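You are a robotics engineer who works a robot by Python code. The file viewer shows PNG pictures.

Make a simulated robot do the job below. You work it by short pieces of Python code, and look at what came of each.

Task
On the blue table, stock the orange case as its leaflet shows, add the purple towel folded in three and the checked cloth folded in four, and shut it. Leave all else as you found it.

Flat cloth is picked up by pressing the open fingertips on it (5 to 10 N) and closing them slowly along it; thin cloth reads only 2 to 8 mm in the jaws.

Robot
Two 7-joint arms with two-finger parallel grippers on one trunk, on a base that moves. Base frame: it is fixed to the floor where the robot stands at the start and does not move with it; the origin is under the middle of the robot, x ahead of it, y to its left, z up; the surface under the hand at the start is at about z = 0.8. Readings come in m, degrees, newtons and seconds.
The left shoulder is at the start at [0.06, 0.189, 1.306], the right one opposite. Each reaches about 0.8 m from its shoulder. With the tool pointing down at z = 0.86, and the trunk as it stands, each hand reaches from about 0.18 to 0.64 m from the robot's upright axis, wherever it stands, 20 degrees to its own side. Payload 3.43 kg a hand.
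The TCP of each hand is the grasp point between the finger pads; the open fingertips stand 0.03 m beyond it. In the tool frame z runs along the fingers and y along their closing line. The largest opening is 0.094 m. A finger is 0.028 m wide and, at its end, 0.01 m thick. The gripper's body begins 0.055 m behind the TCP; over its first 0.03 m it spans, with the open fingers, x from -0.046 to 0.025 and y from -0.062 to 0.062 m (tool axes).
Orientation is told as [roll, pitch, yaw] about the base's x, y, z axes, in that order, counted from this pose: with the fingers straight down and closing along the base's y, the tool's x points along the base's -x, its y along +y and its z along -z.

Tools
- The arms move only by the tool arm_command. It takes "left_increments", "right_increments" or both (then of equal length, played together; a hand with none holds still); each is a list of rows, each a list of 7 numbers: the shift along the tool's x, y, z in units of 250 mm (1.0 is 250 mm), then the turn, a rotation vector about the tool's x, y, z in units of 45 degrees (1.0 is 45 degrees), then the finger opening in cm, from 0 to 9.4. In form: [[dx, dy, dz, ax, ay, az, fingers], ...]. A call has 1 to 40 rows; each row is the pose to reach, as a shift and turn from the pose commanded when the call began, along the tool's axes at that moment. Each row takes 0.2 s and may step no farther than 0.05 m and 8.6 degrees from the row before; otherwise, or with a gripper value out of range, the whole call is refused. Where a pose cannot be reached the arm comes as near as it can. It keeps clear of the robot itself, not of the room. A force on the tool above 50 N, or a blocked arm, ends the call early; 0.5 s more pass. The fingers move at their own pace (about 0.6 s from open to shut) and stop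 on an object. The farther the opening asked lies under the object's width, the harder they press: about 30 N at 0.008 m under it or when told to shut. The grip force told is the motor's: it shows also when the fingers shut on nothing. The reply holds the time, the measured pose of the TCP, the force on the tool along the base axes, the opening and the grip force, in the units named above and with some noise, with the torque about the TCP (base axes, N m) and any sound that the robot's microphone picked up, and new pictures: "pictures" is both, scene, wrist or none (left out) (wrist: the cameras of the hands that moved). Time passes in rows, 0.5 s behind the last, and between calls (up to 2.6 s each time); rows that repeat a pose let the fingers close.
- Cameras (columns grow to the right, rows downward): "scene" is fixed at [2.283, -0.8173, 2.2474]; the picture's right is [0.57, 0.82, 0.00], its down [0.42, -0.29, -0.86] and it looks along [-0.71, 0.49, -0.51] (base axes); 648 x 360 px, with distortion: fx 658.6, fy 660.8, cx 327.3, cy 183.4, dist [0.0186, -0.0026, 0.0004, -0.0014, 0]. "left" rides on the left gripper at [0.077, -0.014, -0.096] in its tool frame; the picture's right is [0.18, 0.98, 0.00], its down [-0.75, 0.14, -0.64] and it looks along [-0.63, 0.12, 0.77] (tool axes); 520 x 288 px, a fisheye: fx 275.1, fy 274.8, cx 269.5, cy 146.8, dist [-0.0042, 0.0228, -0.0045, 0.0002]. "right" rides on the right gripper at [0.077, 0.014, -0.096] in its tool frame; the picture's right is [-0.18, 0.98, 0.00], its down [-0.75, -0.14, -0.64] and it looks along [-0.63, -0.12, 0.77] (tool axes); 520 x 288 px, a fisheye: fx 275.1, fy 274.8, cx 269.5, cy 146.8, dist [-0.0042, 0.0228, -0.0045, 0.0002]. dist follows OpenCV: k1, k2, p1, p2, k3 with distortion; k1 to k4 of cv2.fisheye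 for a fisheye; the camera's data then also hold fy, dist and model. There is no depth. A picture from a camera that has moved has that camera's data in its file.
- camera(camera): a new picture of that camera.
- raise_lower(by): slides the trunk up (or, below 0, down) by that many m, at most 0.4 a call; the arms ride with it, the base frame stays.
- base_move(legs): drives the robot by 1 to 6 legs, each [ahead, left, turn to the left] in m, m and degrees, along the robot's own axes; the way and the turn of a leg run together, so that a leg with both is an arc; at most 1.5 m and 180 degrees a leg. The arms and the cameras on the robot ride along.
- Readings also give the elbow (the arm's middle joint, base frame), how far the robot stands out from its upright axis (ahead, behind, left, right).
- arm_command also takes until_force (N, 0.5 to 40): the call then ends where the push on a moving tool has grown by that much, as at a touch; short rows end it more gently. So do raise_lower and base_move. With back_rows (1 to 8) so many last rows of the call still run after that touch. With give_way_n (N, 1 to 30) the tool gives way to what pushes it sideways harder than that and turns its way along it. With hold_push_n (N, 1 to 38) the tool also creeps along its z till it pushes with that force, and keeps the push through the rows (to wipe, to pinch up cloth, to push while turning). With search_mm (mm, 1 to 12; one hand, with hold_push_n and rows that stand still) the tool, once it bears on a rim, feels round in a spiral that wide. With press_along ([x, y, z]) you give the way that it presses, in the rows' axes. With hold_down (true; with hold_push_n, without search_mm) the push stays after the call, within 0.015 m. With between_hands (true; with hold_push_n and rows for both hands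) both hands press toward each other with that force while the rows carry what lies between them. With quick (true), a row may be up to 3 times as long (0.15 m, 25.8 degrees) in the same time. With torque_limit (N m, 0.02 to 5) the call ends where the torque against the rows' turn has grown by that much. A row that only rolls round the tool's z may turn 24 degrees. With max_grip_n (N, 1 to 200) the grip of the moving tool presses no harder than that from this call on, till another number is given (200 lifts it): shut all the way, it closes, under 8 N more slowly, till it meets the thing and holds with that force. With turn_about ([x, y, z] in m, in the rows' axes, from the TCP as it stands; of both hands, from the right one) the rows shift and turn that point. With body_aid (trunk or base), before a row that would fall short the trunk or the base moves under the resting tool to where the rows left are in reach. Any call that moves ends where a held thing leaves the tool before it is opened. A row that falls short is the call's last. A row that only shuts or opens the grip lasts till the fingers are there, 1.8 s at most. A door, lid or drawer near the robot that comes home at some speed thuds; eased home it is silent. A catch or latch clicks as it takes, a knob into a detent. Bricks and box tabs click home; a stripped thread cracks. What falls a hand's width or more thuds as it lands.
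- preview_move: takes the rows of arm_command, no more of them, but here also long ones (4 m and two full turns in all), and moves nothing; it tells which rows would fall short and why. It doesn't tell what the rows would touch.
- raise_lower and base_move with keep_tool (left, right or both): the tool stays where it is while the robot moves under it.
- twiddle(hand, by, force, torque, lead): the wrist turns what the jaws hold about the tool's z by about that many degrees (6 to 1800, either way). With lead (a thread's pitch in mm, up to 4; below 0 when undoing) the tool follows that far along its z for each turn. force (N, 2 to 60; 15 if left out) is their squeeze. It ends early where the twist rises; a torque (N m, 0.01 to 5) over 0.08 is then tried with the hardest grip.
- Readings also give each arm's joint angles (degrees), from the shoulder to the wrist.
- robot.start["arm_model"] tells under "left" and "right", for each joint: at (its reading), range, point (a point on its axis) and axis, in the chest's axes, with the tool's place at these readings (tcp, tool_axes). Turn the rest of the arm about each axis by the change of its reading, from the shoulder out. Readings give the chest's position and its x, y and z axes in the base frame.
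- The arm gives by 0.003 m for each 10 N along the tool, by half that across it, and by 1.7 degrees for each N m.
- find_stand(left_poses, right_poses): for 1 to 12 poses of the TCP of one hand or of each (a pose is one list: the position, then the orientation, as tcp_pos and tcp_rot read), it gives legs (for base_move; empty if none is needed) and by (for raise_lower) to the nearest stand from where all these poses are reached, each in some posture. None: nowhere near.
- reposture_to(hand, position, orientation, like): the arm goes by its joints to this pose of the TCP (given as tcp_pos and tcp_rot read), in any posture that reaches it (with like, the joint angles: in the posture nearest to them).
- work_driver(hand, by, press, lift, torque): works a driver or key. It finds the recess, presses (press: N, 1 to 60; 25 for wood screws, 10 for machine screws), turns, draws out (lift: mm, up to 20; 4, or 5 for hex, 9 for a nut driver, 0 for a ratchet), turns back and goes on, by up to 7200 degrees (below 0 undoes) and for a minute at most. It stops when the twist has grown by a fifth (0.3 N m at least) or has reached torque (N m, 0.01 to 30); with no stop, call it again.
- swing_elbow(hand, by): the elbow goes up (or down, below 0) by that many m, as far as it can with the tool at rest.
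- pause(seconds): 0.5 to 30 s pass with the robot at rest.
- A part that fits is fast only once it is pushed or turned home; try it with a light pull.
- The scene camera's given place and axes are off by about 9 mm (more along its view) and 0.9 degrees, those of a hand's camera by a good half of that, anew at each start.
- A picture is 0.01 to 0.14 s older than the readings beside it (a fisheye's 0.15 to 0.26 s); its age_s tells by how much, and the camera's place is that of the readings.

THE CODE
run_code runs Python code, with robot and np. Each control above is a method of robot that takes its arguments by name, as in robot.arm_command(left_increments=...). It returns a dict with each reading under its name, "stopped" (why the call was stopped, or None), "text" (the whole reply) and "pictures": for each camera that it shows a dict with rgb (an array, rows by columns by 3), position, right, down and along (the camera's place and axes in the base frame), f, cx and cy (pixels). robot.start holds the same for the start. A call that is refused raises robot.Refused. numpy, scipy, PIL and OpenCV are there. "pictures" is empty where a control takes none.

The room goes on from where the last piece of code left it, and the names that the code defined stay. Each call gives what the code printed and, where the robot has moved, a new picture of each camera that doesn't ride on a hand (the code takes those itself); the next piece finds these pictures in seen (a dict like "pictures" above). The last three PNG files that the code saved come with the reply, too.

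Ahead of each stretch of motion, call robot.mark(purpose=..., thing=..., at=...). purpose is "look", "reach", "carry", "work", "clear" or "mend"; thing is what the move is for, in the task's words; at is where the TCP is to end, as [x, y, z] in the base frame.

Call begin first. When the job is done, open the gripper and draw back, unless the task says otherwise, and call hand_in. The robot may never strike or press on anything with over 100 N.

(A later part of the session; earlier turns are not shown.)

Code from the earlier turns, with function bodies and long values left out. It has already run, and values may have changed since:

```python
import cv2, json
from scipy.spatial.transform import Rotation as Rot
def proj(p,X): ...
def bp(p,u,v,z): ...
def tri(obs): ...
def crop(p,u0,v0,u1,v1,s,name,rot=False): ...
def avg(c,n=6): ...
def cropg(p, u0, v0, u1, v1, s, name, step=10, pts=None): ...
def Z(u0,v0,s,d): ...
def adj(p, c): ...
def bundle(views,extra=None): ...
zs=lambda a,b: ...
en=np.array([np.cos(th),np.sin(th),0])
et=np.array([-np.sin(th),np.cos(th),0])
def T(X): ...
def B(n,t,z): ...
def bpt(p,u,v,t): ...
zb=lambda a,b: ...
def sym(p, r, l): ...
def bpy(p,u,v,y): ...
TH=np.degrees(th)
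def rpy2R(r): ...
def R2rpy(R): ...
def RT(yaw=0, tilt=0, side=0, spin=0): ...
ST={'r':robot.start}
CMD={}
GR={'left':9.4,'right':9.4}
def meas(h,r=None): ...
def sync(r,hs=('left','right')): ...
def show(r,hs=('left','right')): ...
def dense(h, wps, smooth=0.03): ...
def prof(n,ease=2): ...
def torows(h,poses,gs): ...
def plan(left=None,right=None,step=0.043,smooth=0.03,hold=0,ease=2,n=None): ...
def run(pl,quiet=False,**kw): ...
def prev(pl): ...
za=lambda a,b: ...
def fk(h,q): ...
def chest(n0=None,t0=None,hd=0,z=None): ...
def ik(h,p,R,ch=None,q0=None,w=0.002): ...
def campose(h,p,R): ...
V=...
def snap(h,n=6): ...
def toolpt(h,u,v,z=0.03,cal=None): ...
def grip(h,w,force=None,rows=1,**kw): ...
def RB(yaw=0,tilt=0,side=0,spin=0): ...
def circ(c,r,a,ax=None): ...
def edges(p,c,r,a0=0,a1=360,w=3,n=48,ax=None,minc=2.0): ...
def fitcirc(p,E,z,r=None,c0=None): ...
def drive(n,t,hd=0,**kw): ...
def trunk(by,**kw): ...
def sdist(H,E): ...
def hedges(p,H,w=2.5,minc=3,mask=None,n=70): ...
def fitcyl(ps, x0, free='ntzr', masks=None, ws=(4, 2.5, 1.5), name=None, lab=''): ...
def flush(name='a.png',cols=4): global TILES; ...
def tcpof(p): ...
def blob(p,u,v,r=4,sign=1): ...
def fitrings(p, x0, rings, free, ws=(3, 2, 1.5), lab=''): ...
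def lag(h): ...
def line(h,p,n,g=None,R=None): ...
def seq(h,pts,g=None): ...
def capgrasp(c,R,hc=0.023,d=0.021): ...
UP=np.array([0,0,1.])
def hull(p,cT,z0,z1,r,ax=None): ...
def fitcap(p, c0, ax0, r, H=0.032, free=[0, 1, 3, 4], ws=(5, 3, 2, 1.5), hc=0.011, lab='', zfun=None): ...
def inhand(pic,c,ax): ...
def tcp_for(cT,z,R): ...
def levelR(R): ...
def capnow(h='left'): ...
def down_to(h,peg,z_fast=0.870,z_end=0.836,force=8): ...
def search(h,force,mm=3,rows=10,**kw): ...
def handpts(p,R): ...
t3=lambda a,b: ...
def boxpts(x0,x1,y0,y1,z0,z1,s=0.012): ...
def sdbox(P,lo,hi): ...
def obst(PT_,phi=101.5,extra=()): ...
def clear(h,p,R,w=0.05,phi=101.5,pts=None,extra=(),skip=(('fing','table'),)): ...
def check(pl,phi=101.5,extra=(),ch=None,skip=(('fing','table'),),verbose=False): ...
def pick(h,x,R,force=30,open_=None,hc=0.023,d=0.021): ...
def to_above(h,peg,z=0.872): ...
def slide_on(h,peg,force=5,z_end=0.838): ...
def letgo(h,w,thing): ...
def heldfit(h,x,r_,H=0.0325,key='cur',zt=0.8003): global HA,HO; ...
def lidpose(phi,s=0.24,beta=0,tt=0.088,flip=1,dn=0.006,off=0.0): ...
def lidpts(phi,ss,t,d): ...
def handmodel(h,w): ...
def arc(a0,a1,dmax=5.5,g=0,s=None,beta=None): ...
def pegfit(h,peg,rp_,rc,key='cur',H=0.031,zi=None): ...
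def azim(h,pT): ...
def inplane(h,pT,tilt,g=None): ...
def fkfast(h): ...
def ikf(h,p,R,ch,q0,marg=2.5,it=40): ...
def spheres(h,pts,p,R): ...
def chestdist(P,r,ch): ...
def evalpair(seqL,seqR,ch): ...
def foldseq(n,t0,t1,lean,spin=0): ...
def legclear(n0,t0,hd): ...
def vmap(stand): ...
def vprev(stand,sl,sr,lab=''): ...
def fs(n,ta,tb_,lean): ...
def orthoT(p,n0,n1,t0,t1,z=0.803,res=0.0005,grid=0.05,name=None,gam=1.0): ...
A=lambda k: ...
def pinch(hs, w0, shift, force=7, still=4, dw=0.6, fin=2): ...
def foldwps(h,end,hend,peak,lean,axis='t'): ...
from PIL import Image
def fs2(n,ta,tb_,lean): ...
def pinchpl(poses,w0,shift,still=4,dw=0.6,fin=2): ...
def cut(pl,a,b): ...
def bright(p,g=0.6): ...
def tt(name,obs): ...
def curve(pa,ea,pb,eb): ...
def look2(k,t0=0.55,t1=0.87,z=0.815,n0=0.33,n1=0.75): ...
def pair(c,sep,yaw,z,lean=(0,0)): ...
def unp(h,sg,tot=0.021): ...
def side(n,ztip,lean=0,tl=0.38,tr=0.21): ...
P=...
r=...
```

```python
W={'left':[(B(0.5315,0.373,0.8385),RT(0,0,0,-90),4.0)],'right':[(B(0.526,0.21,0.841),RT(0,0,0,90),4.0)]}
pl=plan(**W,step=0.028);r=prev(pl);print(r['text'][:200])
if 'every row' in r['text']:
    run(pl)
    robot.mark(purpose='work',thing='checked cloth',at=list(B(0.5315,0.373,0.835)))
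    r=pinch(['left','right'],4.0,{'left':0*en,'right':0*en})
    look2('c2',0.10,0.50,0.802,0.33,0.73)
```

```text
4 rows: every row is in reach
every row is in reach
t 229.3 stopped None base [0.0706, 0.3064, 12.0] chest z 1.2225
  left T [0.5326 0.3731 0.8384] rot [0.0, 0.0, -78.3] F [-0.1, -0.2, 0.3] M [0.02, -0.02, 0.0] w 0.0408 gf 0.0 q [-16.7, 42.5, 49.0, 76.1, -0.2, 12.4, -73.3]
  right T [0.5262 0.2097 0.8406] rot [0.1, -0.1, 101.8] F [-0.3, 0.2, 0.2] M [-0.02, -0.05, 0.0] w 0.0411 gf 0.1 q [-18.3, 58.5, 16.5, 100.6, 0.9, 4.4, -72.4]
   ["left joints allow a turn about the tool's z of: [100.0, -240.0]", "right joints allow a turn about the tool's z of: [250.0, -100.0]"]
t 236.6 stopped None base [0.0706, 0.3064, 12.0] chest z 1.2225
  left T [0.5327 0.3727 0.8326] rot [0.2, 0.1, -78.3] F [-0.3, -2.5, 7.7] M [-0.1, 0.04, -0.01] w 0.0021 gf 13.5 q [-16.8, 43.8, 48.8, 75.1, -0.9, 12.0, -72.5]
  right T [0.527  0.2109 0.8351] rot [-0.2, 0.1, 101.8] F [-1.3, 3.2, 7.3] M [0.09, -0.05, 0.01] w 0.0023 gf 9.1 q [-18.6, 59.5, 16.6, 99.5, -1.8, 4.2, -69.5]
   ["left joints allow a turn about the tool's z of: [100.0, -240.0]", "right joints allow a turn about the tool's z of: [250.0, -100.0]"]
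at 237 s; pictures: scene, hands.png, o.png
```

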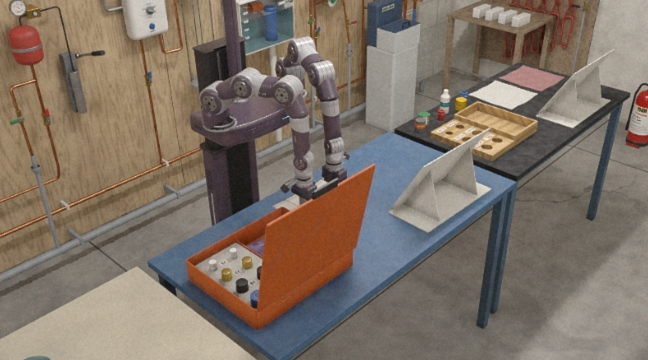

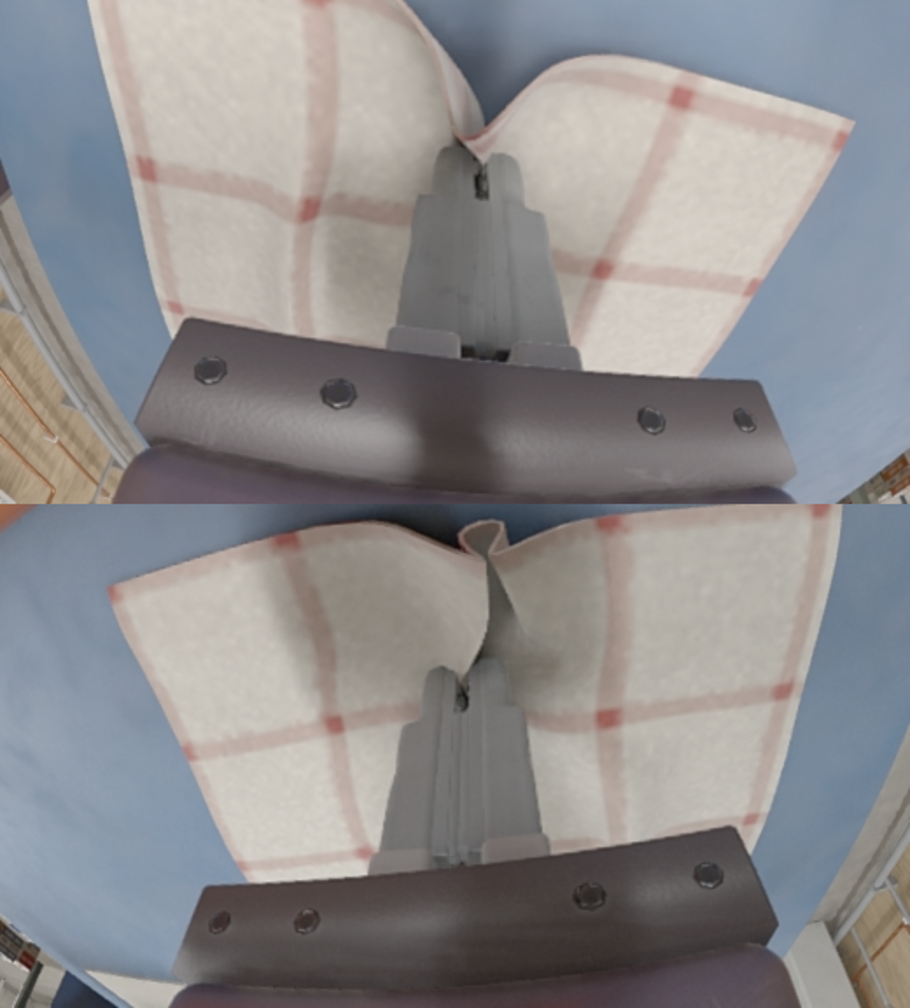

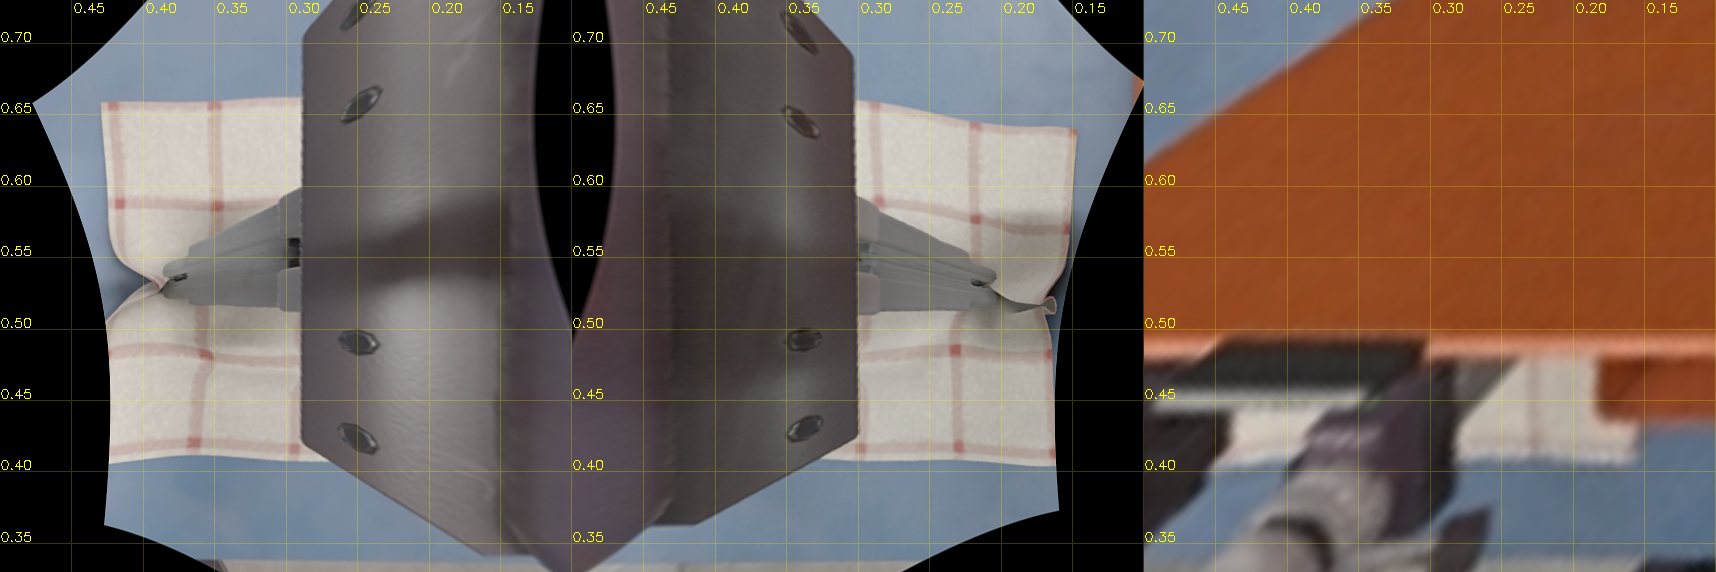

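```python
cropg(V['c2right'],190,0,370,130,8,'a.png');cropg(V['c2left'],190,0,370,130,8,'b.png');
print(ST['r']['text'])
```

```text
t: 236.6
left_tcp_pos: [0.4465, 0.4725, 0.8326]
left_tcp_rot: [0.2, 0.1, -78.3]
left_contact_force: [-0.3, -2.5, 7.7]
left_mean force: [0.2, -1.12, 6.41]
left_torque: [-0.1, 0.04, -0.01]
left_grip_width: 0.0021
left_grasp_force: 13.5
left_joint angles: [-16.8, 43.8, 48.8, 75.1, -0.9, 12.0, -72.5]
left_elbow: [0.3539, 0.4789, 1.2949]
right_tcp_pos: [0.4736, 0.3129, 0.8351]
right_tcp_rot: [-0.2, 0.1, 101.8]
right_contact_force: [-1.3, 3.2, 7.3]
right_mean force: [-0.93, 2.06, 6.39]
right_torque: [0.09, -0.05, 0.01]
right_grip_width: 0.0023
right_grasp_force: 9.1
right_joint angles: [-18.6, 59.5, 16.6, 99.5, -1.8, 4.2, -69.5]
right_elbow: [0.4239, 0.2851, 1.308]
left joints allow a turn about the tool's z of: [100.0, -240.0]
right joints allow a turn about the tool's z of: [250.0, -100.0]
trunk travel left (down, up): [-0.795, 0.195]
robot x, y, heading: [0.0706, 0.3064, 12.0]
stands out: [0.45, 0.26, 0.27, 0.27]
chest position: [0.0695, 0.3054, 1.2225]
chest axes: [[0.9784, 0.2065, -0.0007], [-0.2065, 0.9784, -0.0002], [0.0007, 0.0003, 1.0]]
at 237 s; pictures: a.png, b.png
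```

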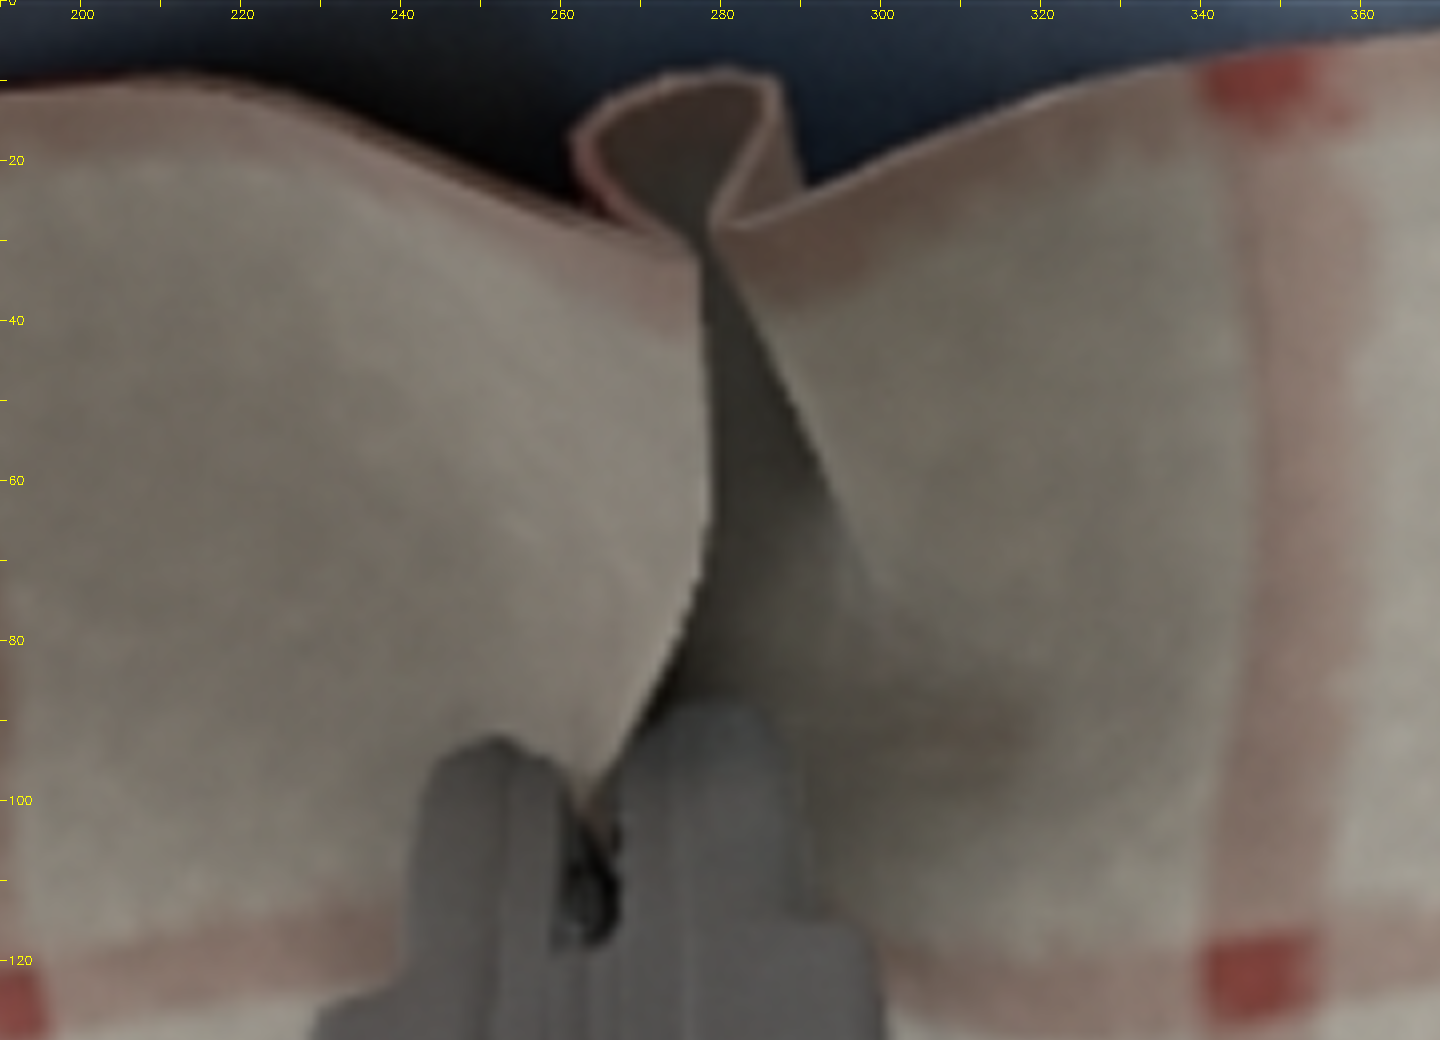

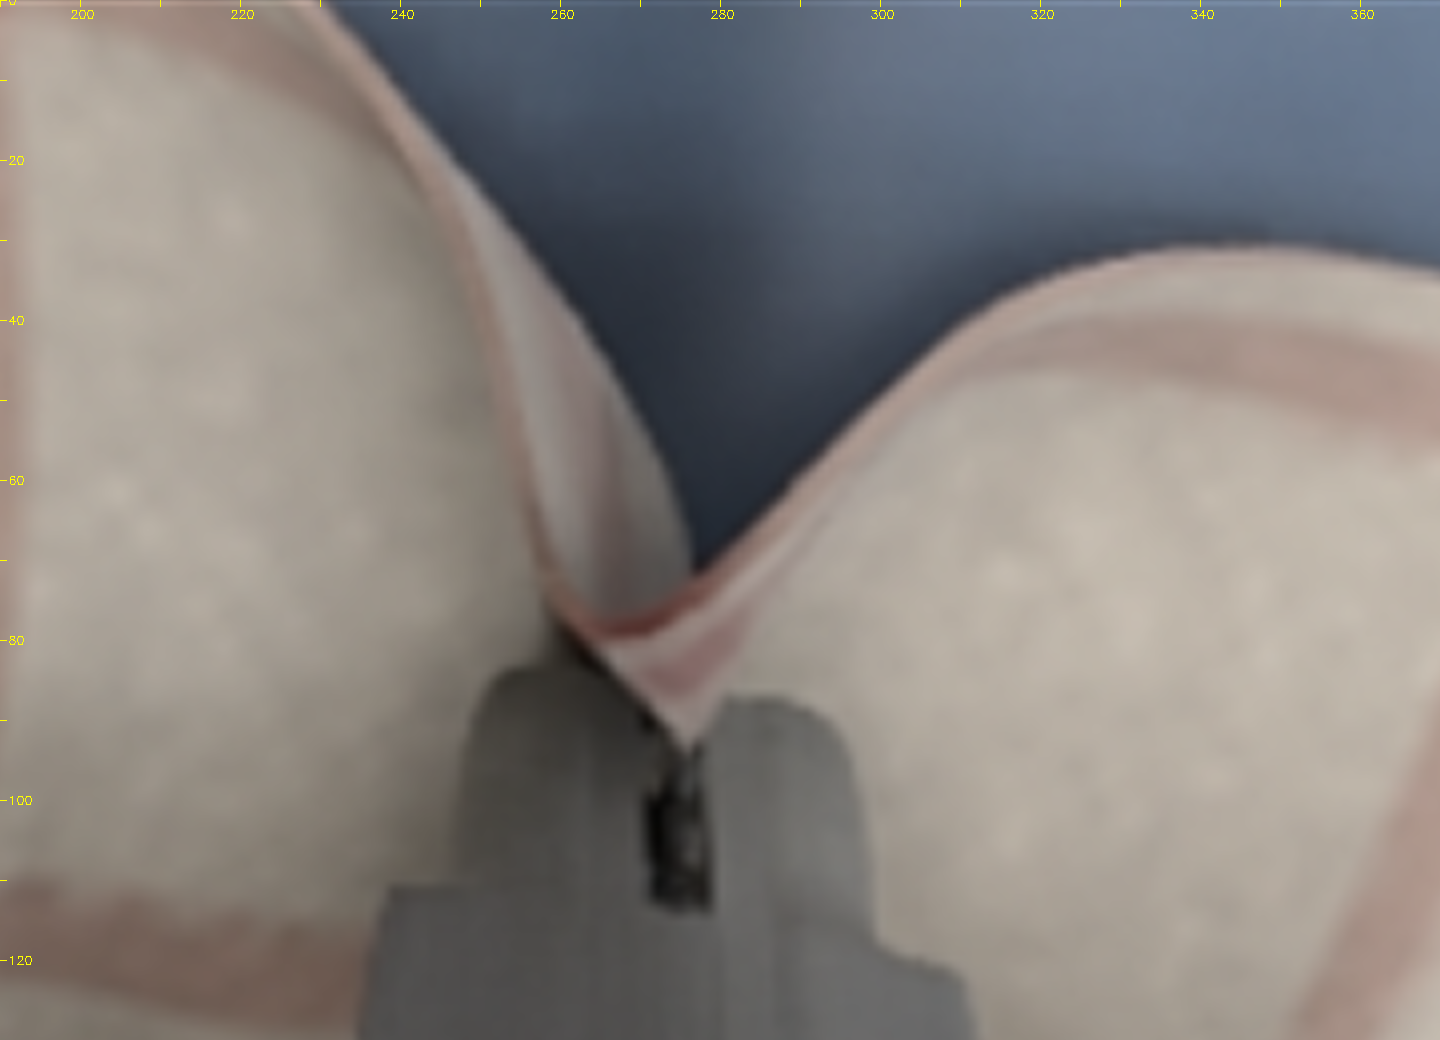

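```python
def side2(n,ztip,lean=0): 
    a,b=side(n,ztip,lean,0.374,0.209);return a,(b[0]-0.003*en,b[1])
P=[side2(0.528,0.85),side2(0.495,0.92),side2(0.46,0.952)]
pl=plan(left=[(*p[0],0) for p in P],right=[(*p[1],0) for p in P],step=0.022,hold=2)
r=prev(pl);print(r['text'][:200])
if 'every row' in r['text']:
    robot.mark(purpose='work',thing='checked cloth',at=list(side2(0.615,0.812,-15)[0][0]))
    run(pl);look2('c3',0.10,0.50,0.802,0.33,0.73)
    cropg(V['c3scene'],260,140,380,230,9,'c.png');
```

```text
13 rows: every row is in reach
every row is in reach
t 239.3 stopped None base [0.0706, 0.3064, 12.0] chest z 1.2223
  left T [0.4599 0.3745 0.9841] rot [0.1, -0.1, -78.3] F [0.7, -4.6, -0.1] M [-0.08, -0.03, -0.02] w 0.0021 gf 13.3 q [-20.5, 7.9, 49.1, 105.6, 0.2, 17.2, -69.9]
  right T [0.4572 0.2084 0.9865] rot [0.2, -0.5, 101.8] F [-1.1, 4.3, -0.2] M [0.11, -0.02, -0.01] w 0.0023 gf 9.0 q [-22.1, 27.7, 16.4, 126.3, 3.4, 9.5, -71.1]
   ["left joints allow a turn about the tool's z of: [100.0, -240.0]", "right joints allow a turn about the tool's z of: [240.0, -100.0]"]
at 240 s; pictures: scene, hands.png, o.png, c.png
```

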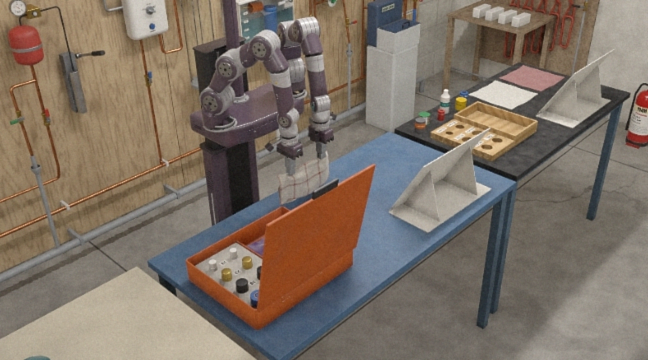

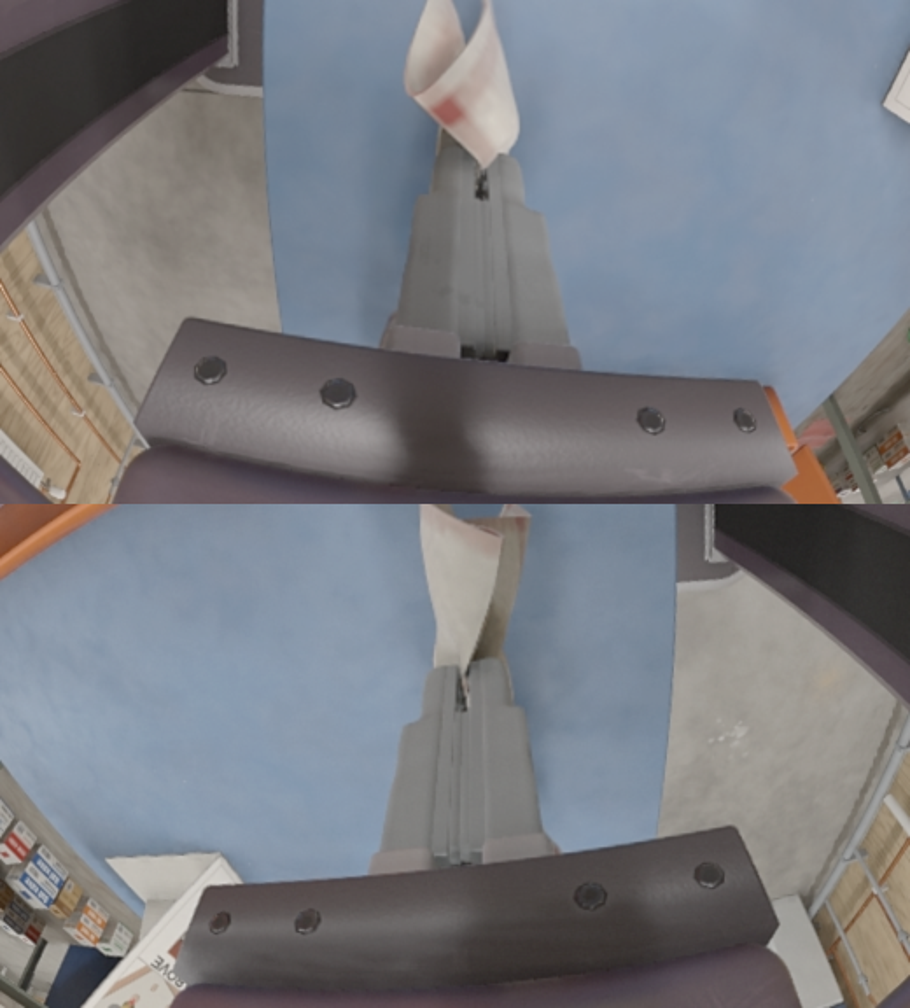

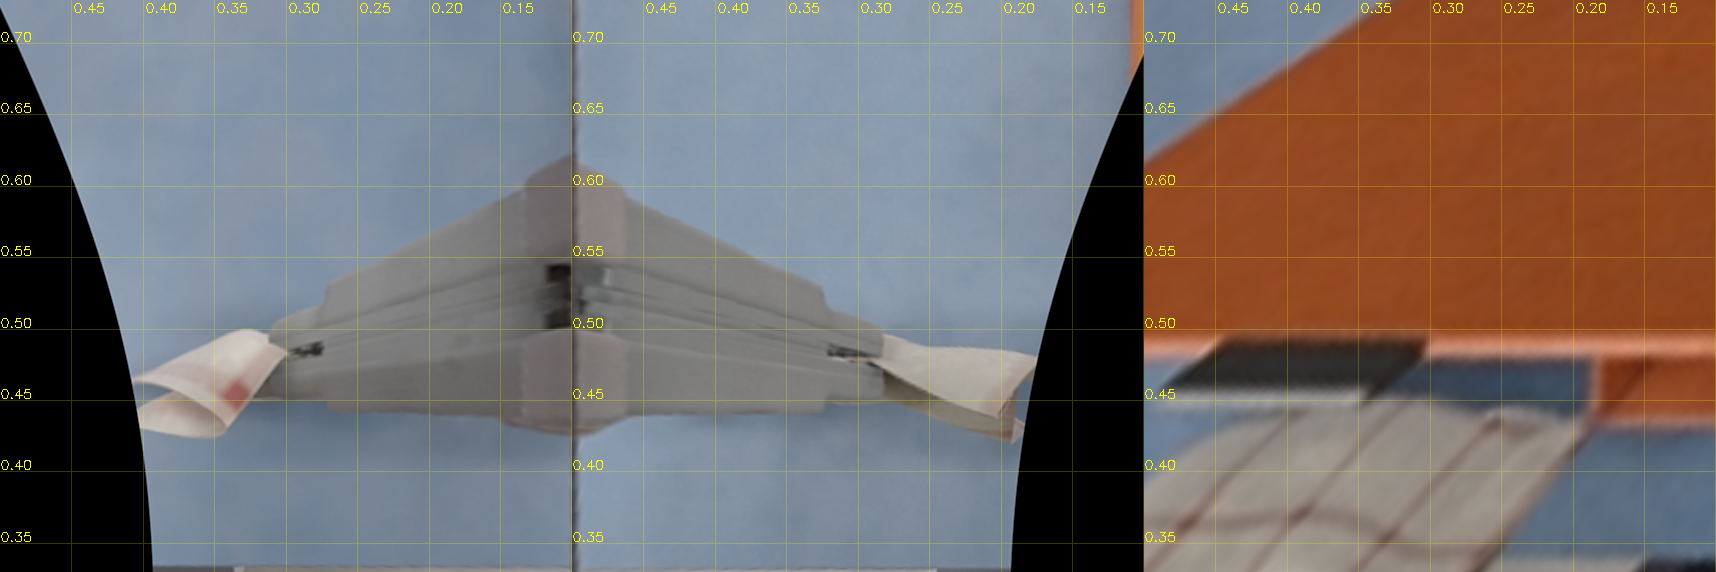

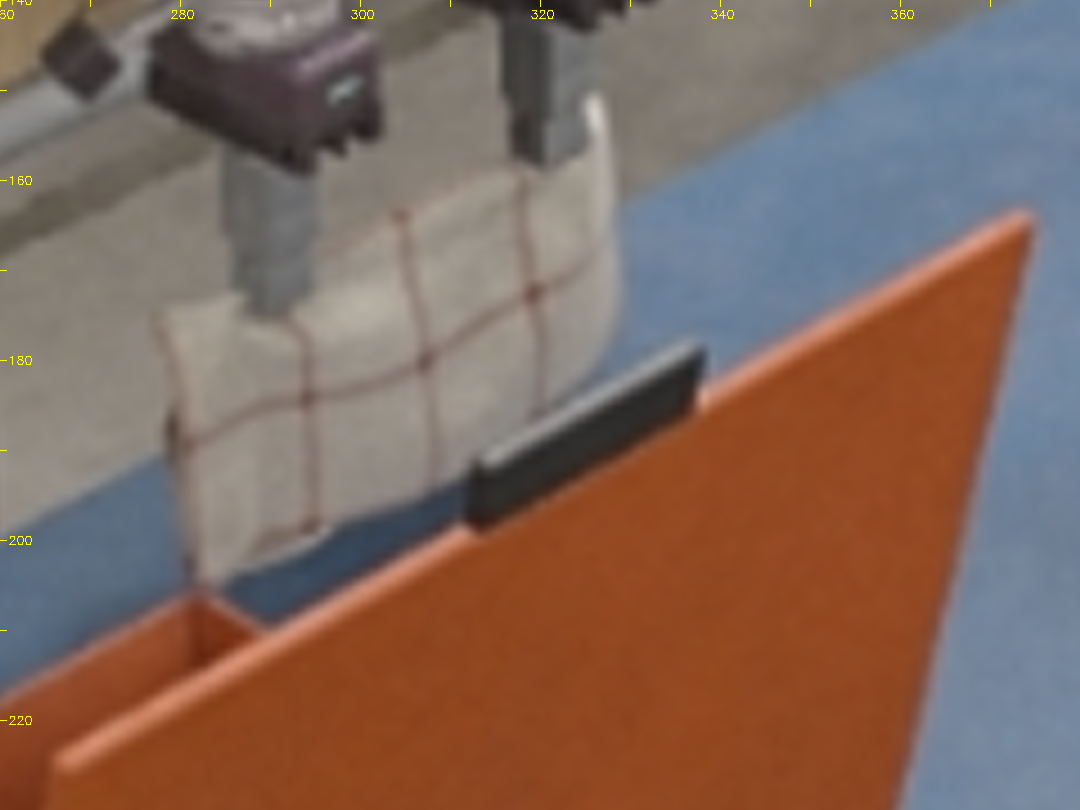

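```python
cropg(bright(V['c3right'],0.8),210,0,330,110,9,'a.png');cropg(V['c3left'],210,0,330,110,9,'b.png');
# picture of the hanging plane from the scene camera
p=A('c3scene');ts=np.arange(0.48,0.10,-0.0005);zs=np.arange(1.0,0.78,-0.0005);ZZ,TT=np.meshgrid(zs,ts,indexing='ij')
X=0.465*en+TT.ravel()[:,None]*et+ZZ.ravel()[:,None]*UP;uv=proj(p,X).reshape(*ZZ.shape,2).astype(np.float32)
im=cv2.remap(p['rgb'],uv[...,0],uv[...,1],cv2.INTER_CUBIC).copy()
for z in np.arange(0.8,1.0,0.05):r_=int((1.0-z)/0.0005);cv2.line(im,(0,r_),(20,r_),(255,255,0),1);cv2.putText(im,f'{z:.2f}',(22,r_),0,0.4,(255,255,0))
Image.fromarray(im).save('c.png')
```

```text
at 240 s; pictures: a.png, b.png, c.png
```

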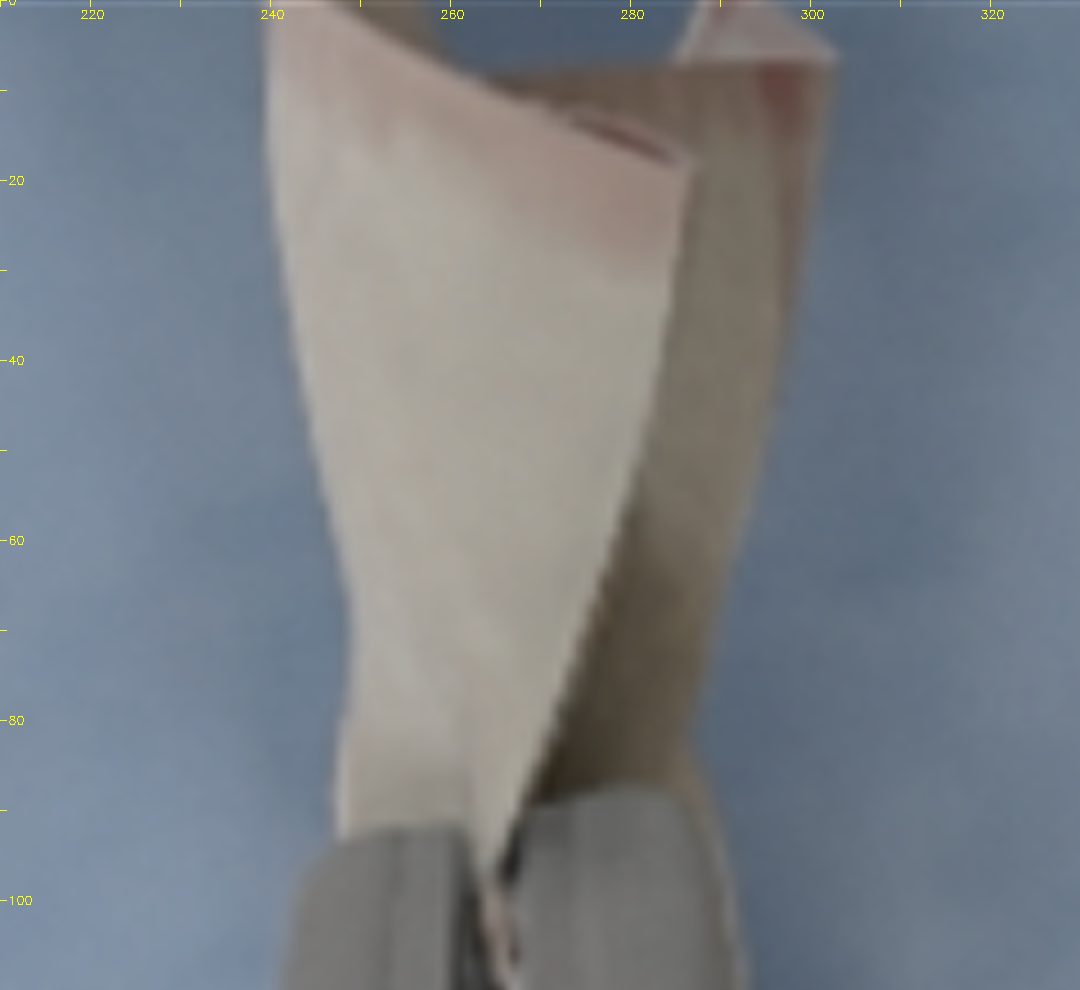

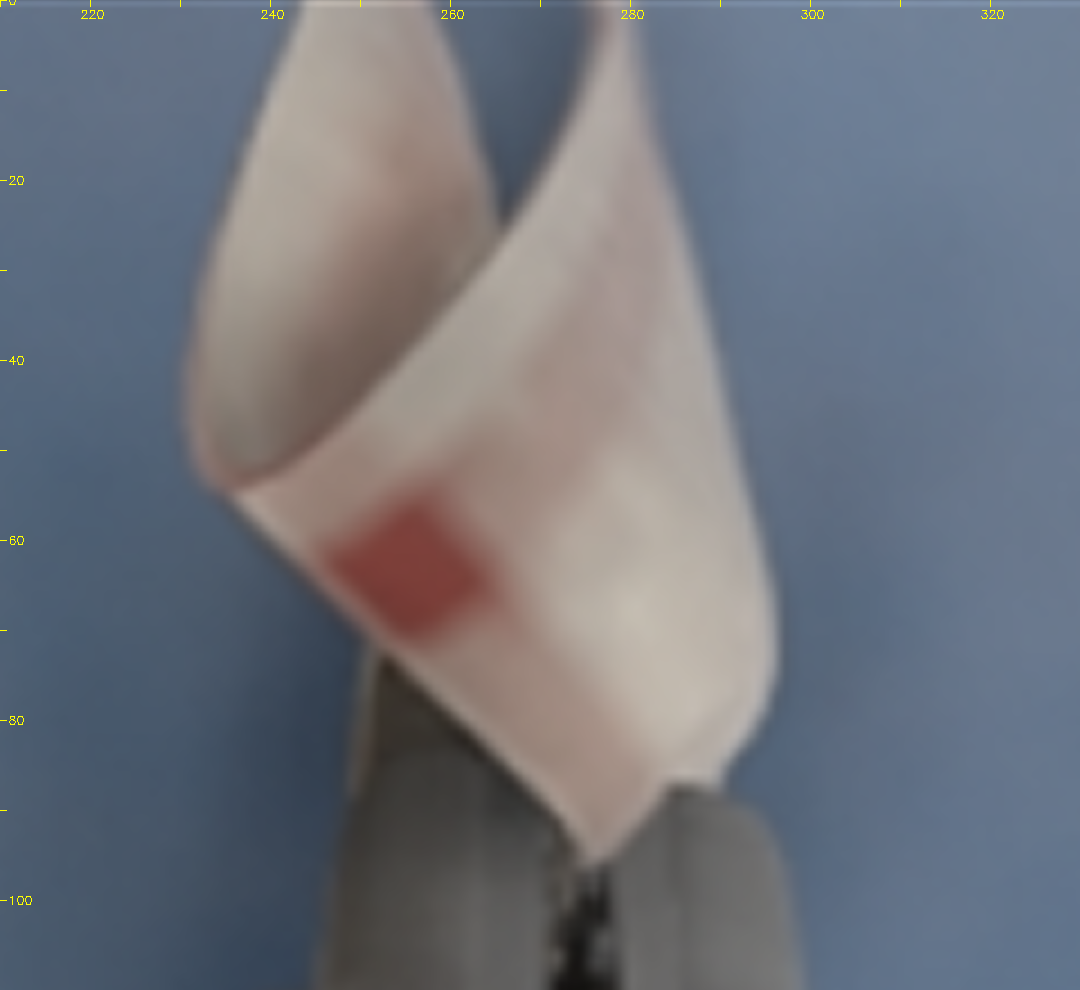

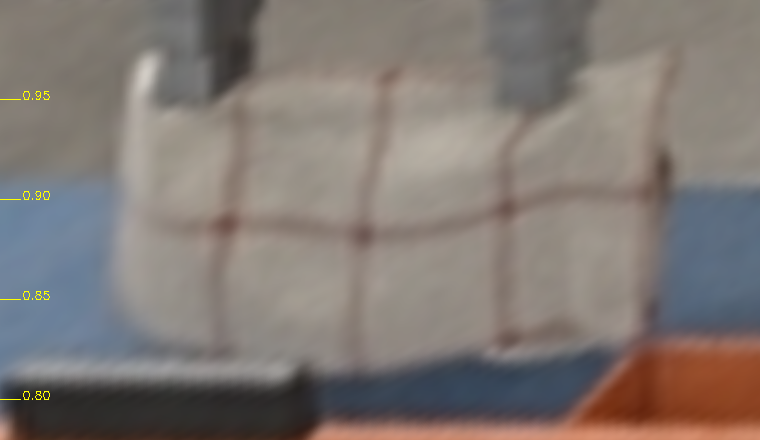

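```python
def side3(n,ztip,lean=0): 
    a,b=side(n,ztip,lean,0.3735,0.2105);return a,(b[0]-0.003*en,b[1])
P=[side3(0.505,0.928,-4),side3(0.56,0.868,-9),side3(0.618,0.812,-14)]
pl=plan(left=[(*p[0],0) for p in P],right=[(*p[1],0) for p in P],step=0.025,hold=1)
r=prev(pl);print(r['text'][:200])
if 'every row' in r['text']:
    run(pl);look2('c4',0.10,0.50,0.803,0.33,0.73)
```

```text
12 rows: every row is in reach
every row is in reach
t 243.7 stopped None base [0.0706, 0.3064, 12.0] chest z 1.2225
  left T [0.6249 0.3745 0.8427] rot [-14.3, -0.1, -78.4] F [0.1, -1.2, 0.5] M [-0.05, -0.04, -0.01] w 0.0021 gf 13.5 q [-11.9, 68.2, 25.4, 49.2, 3.7, 51.2, -81.1]
  right T [0.6219 0.2099 0.8447] rot [14.3, -0.2, 101.5] F [-0.3, 1.5, 2.3] M [0.01, -0.06, 0.0] w 0.0023 gf 9.3 q [-12.9, 76.8, 2.9, 67.3, 4.7, 46.8, -80.2]
   ["left joints allow a turn about the tool's z of: [90.0, -250.0]", "right joints allow a turn about the tool's z of: [250.0, -90.0]"]
at 244 s; pictures: scene, hands.png, o.png
```

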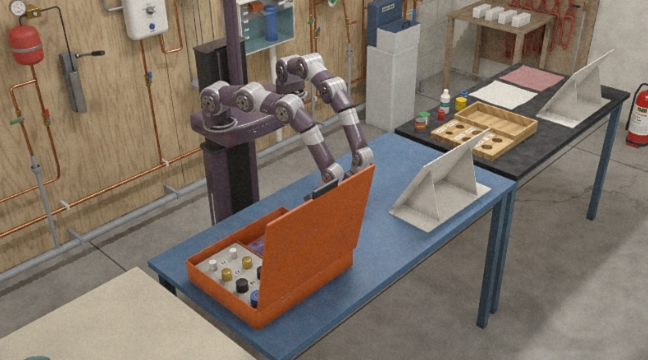

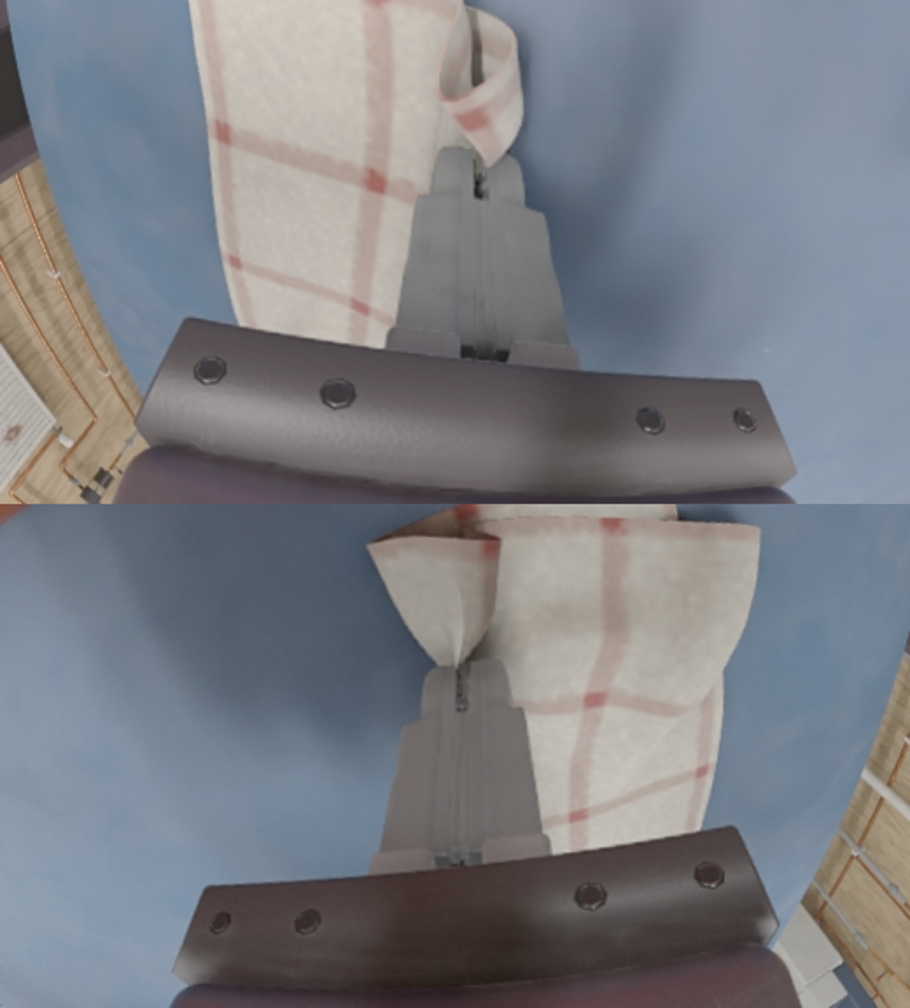

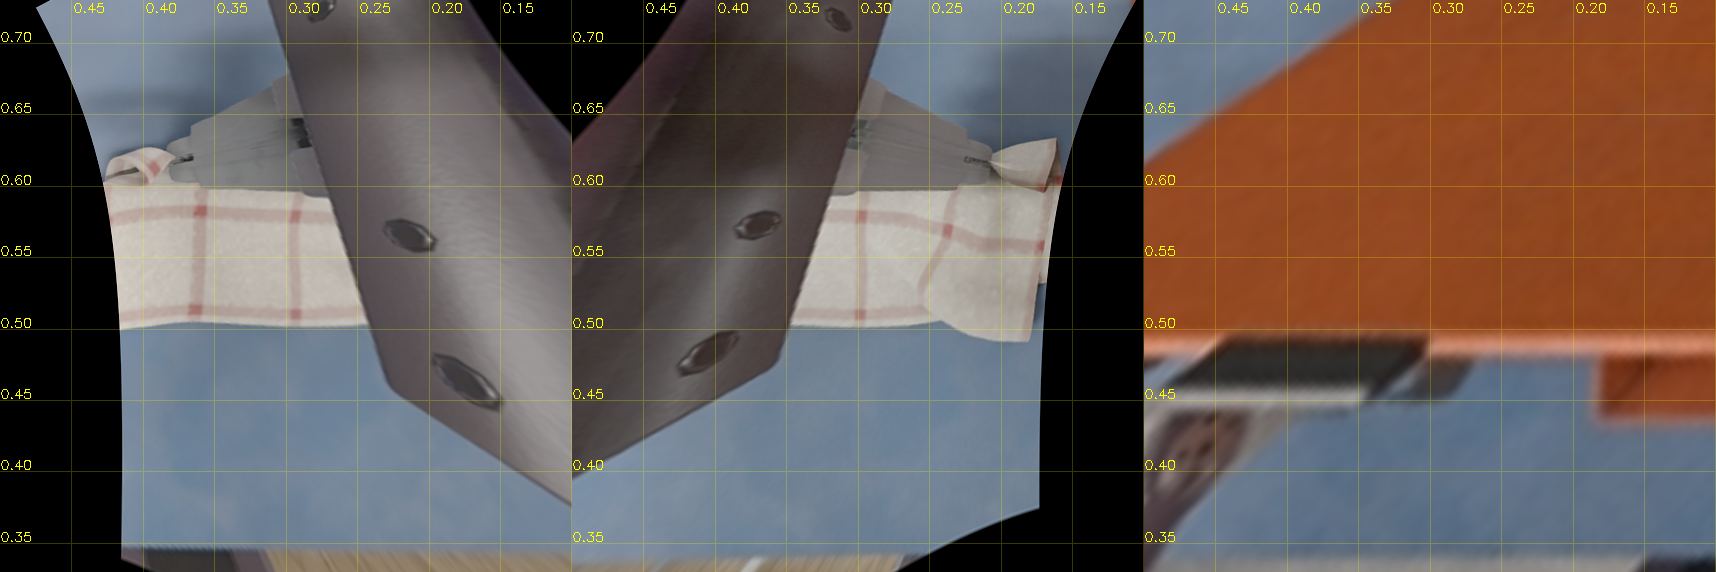

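```python
cropg(bright(V['c4right'],0.9),190,0,460,200,6,'a.png');
```

```text
at 244 s; pictures: a.png
```

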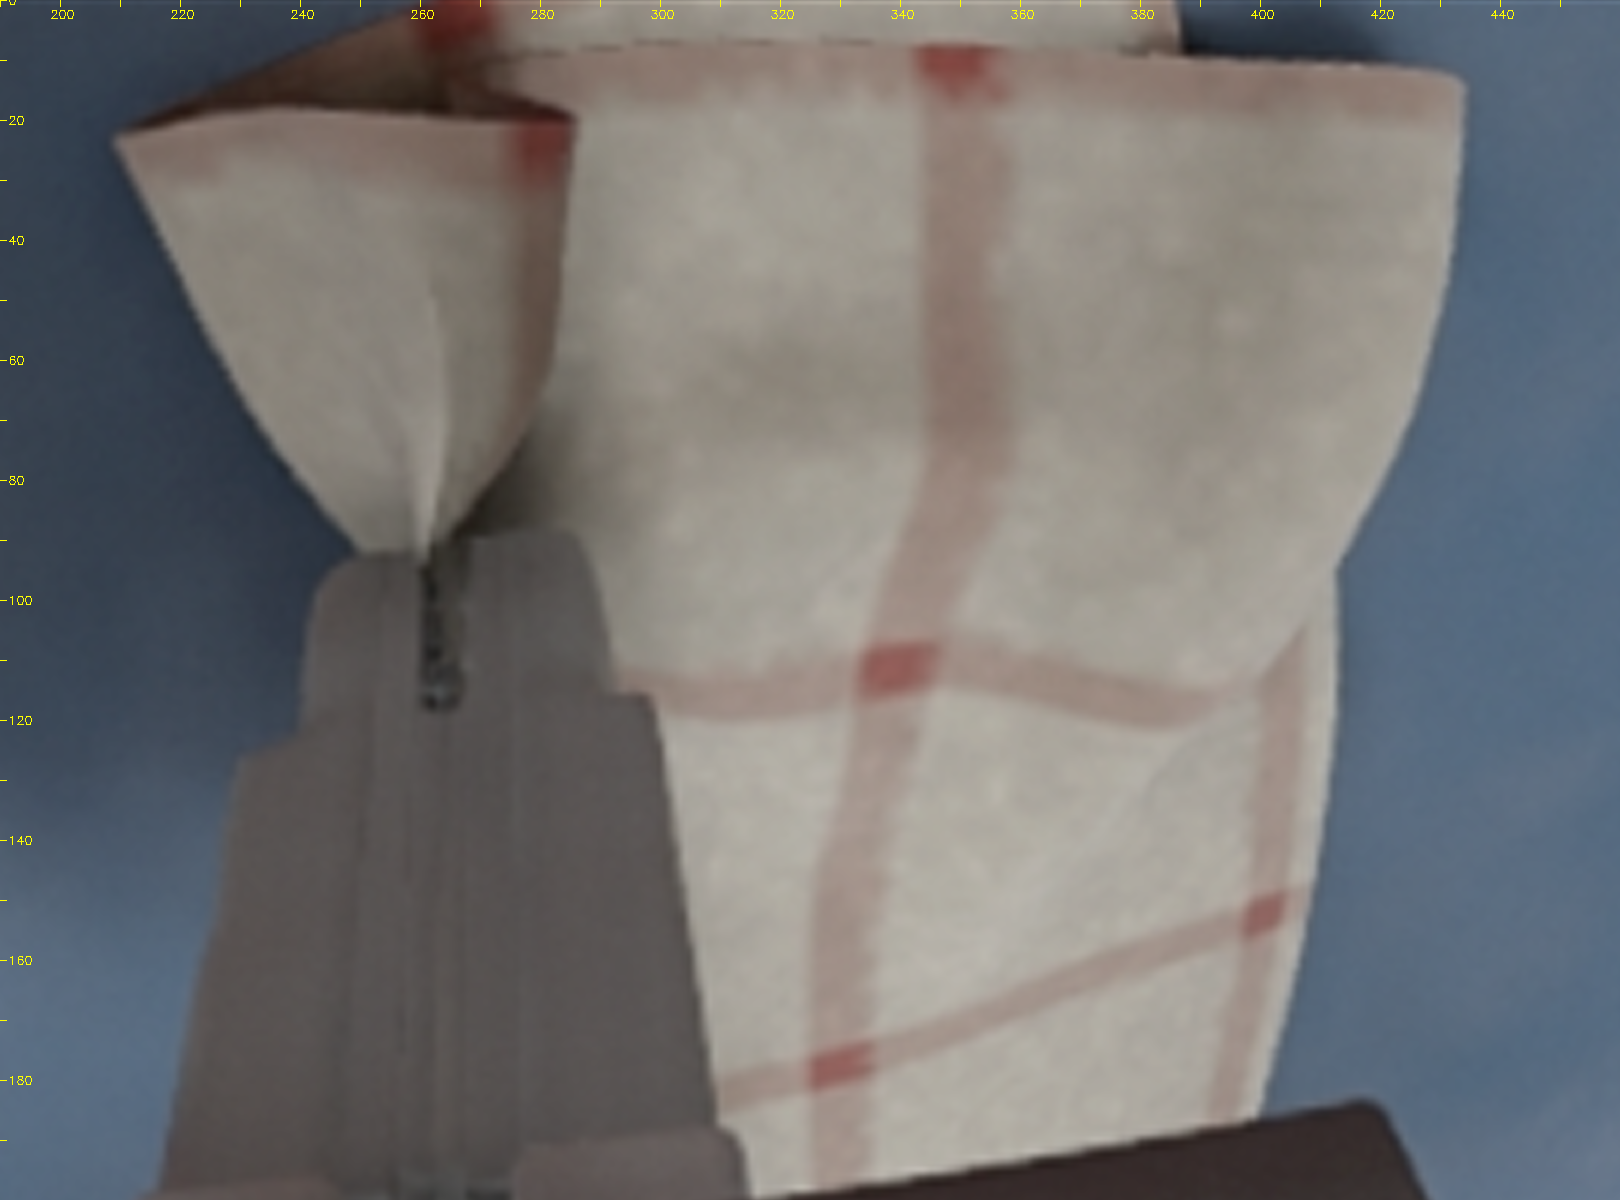

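```python
a1,b1=side3(0.648,0.812,-9);a2,b2=side3(0.66,0.835,-4)
W={'left':[(*a1,4.5),(*a2,4.5),(B(0.645,0.385,0.915),RT(0,0,0,-88),4.5),(B(0.60,0.44,0.95),RT(0,0,0,-80),4.5),(B(0.55,0.50,0.97),RT(0,0,0,-70),4.5)],
   'right':[(*b1,4.5),(*b2,4.5),(B(0.645,0.212,0.915),RT(80),4.5),(B(0.61,0.25,0.93),RT(40),4.5),(B(0.58,0.292,0.915),RT(0),4.5)]}
pl=plan(**W,step=0.04,smooth=0.012,hold=1)
for h in pl: pl[h]=([CMD[h]]*3+pl[h][0],[4.5]*3+pl[h][1])
print([tuple(np.round(T(p),3)) for p,R in pl['right'][0]][2:9]);print([tuple(np.round(T(p),3)) for p,R in pl['left'][0]][2:12])
r=prev(pl);print(r['text'][:300])
```

```text
[(np.float64(0.622), np.float64(0.21), np.float64(0.847)), (np.float64(0.635), np.float64(0.21), np.float64(0.847)), (np.float64(0.653), np.float64(0.21), np.float64(0.856)), (np.float64(0.655), np.float64(0.211), np.float64(0.885)), (np.float64(0.646), np.float64(0.212), np.float64(0.912)), (np.float64(0.64), np.float64(0.218), np.float64(0.917)), (np.float64(0.634), np.float64(0.224), np.float64(0.92))]
[(np.float64(0.625), np.float64(0.373), np.float64(0.845)), (np.float64(0.631), np.float64(0.374), np.float64(0.845)), (np.float64(0.642), np.float64(0.373), np.float64(0.845)), (np.float64(0.655), np.float64(0.374), np.float64(0.852)), (np.float64(0.66), np.float64(0.374), np.float64(0.865)), (np.float64(0.658), np.float64(0.377), np.float64(0.881)), (np.float64(0.651), np.float64(0.381), np.float64(0.898)), (np.float64(0.645), np.float64(0.386), np.float64(0.913)), (np.float64(0.635), np.float64(0.397), np.float64(0.923)), (np.float64(0.626), np.float64(0.409), np.float64(0.93))]
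21 rows: every row is in reach
every row is in reach
at 244 s; pictures: scene
```

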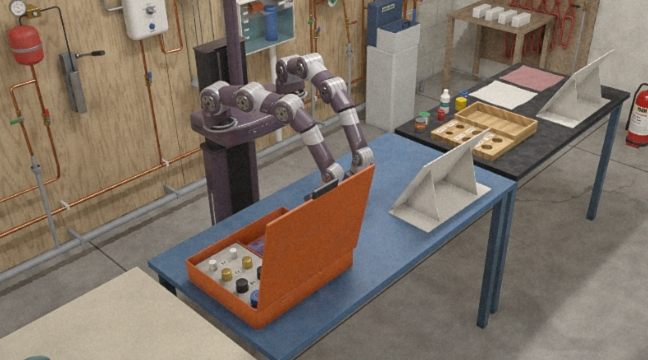

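```python
def chain(parts,**kw):
    # several plans run as one
    sc,sg=dict(CMD),dict(GR);out=None
    try:
        for pt in parts:
            pl=pt() if callable(pt) else plan(**{**kw,**pt})
            if out is None: out={h:([],[]) for h in pl}
            for h in pl: out[h][0].extend(pl[h][0]);out[h][1].extend(pl[h][1]);CMD[h]=pl[h][0][-1];GR[h]=pl[h][1][-1]
    finally:
        CMD.update(sc);GR.update(sg)
    return out
a0,b0=side3(0.619,0.813,-12)
pl=chain([lambda:{'left':([a0]*3,[4.0]*3),'right':([b0]*3,[4.0]*3)},
  dict(left=[(*a1,4.0),(*a2,4.0),(B(0.652,0.378,0.895),RT(0,0,0,-90),4.2)],right=[(*b1,4.0),(*b2,4.0),(B(0.65,0.212,0.897),RT(88),4.2)],step=0.022,smooth=0.012,ease=1),
  dict(left=W['left'][3:],right=W['right'][3:],step=0.044,hold=1,ease=1)])
r=prev(pl);print(r['text'][:300])
if 'every row' in r['text']:
    robot.mark(purpose='reach',thing='checked cloth',at=list(B(0.58,0.292,0.84)))
    run(pl);look2('c5',0.10,0.50,0.804,0.40,0.75)
```

```text
22 rows: every row is in reach
every row is in reach
t 248.9 stopped None base [0.0706, 0.3064, 12.0] chest z 1.2224
  left T [0.5503 0.5013 0.9674] rot [-0.2, -0.2, -58.7] F [0.2, 0.0, 0.0] M [-0.01, 0.02, -0.01] w 0.046 gf 0.1 q [4.1, 21.3, 44.2, 89.6, 0.5, 24.9, -75.2]
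  right T [0.5796 0.2911 0.9128] rot [0.2, 0.2, 11.6] F [-0.4, 0.4, 0.4] M [-0.03, -0.06, 0.0] w 0.0434 gf 0.1 q [-26.2, 54.1, 11.7, 89.1, 0.5, 25.1, 26.0]
   ["left joints allow a turn about the tool's z of: [90.0, -240.0]", "right joints allow a turn about the tool's z of: [140.0, -200.0]"]
at 249 s; pictures: scene, hands.png, o.png
```

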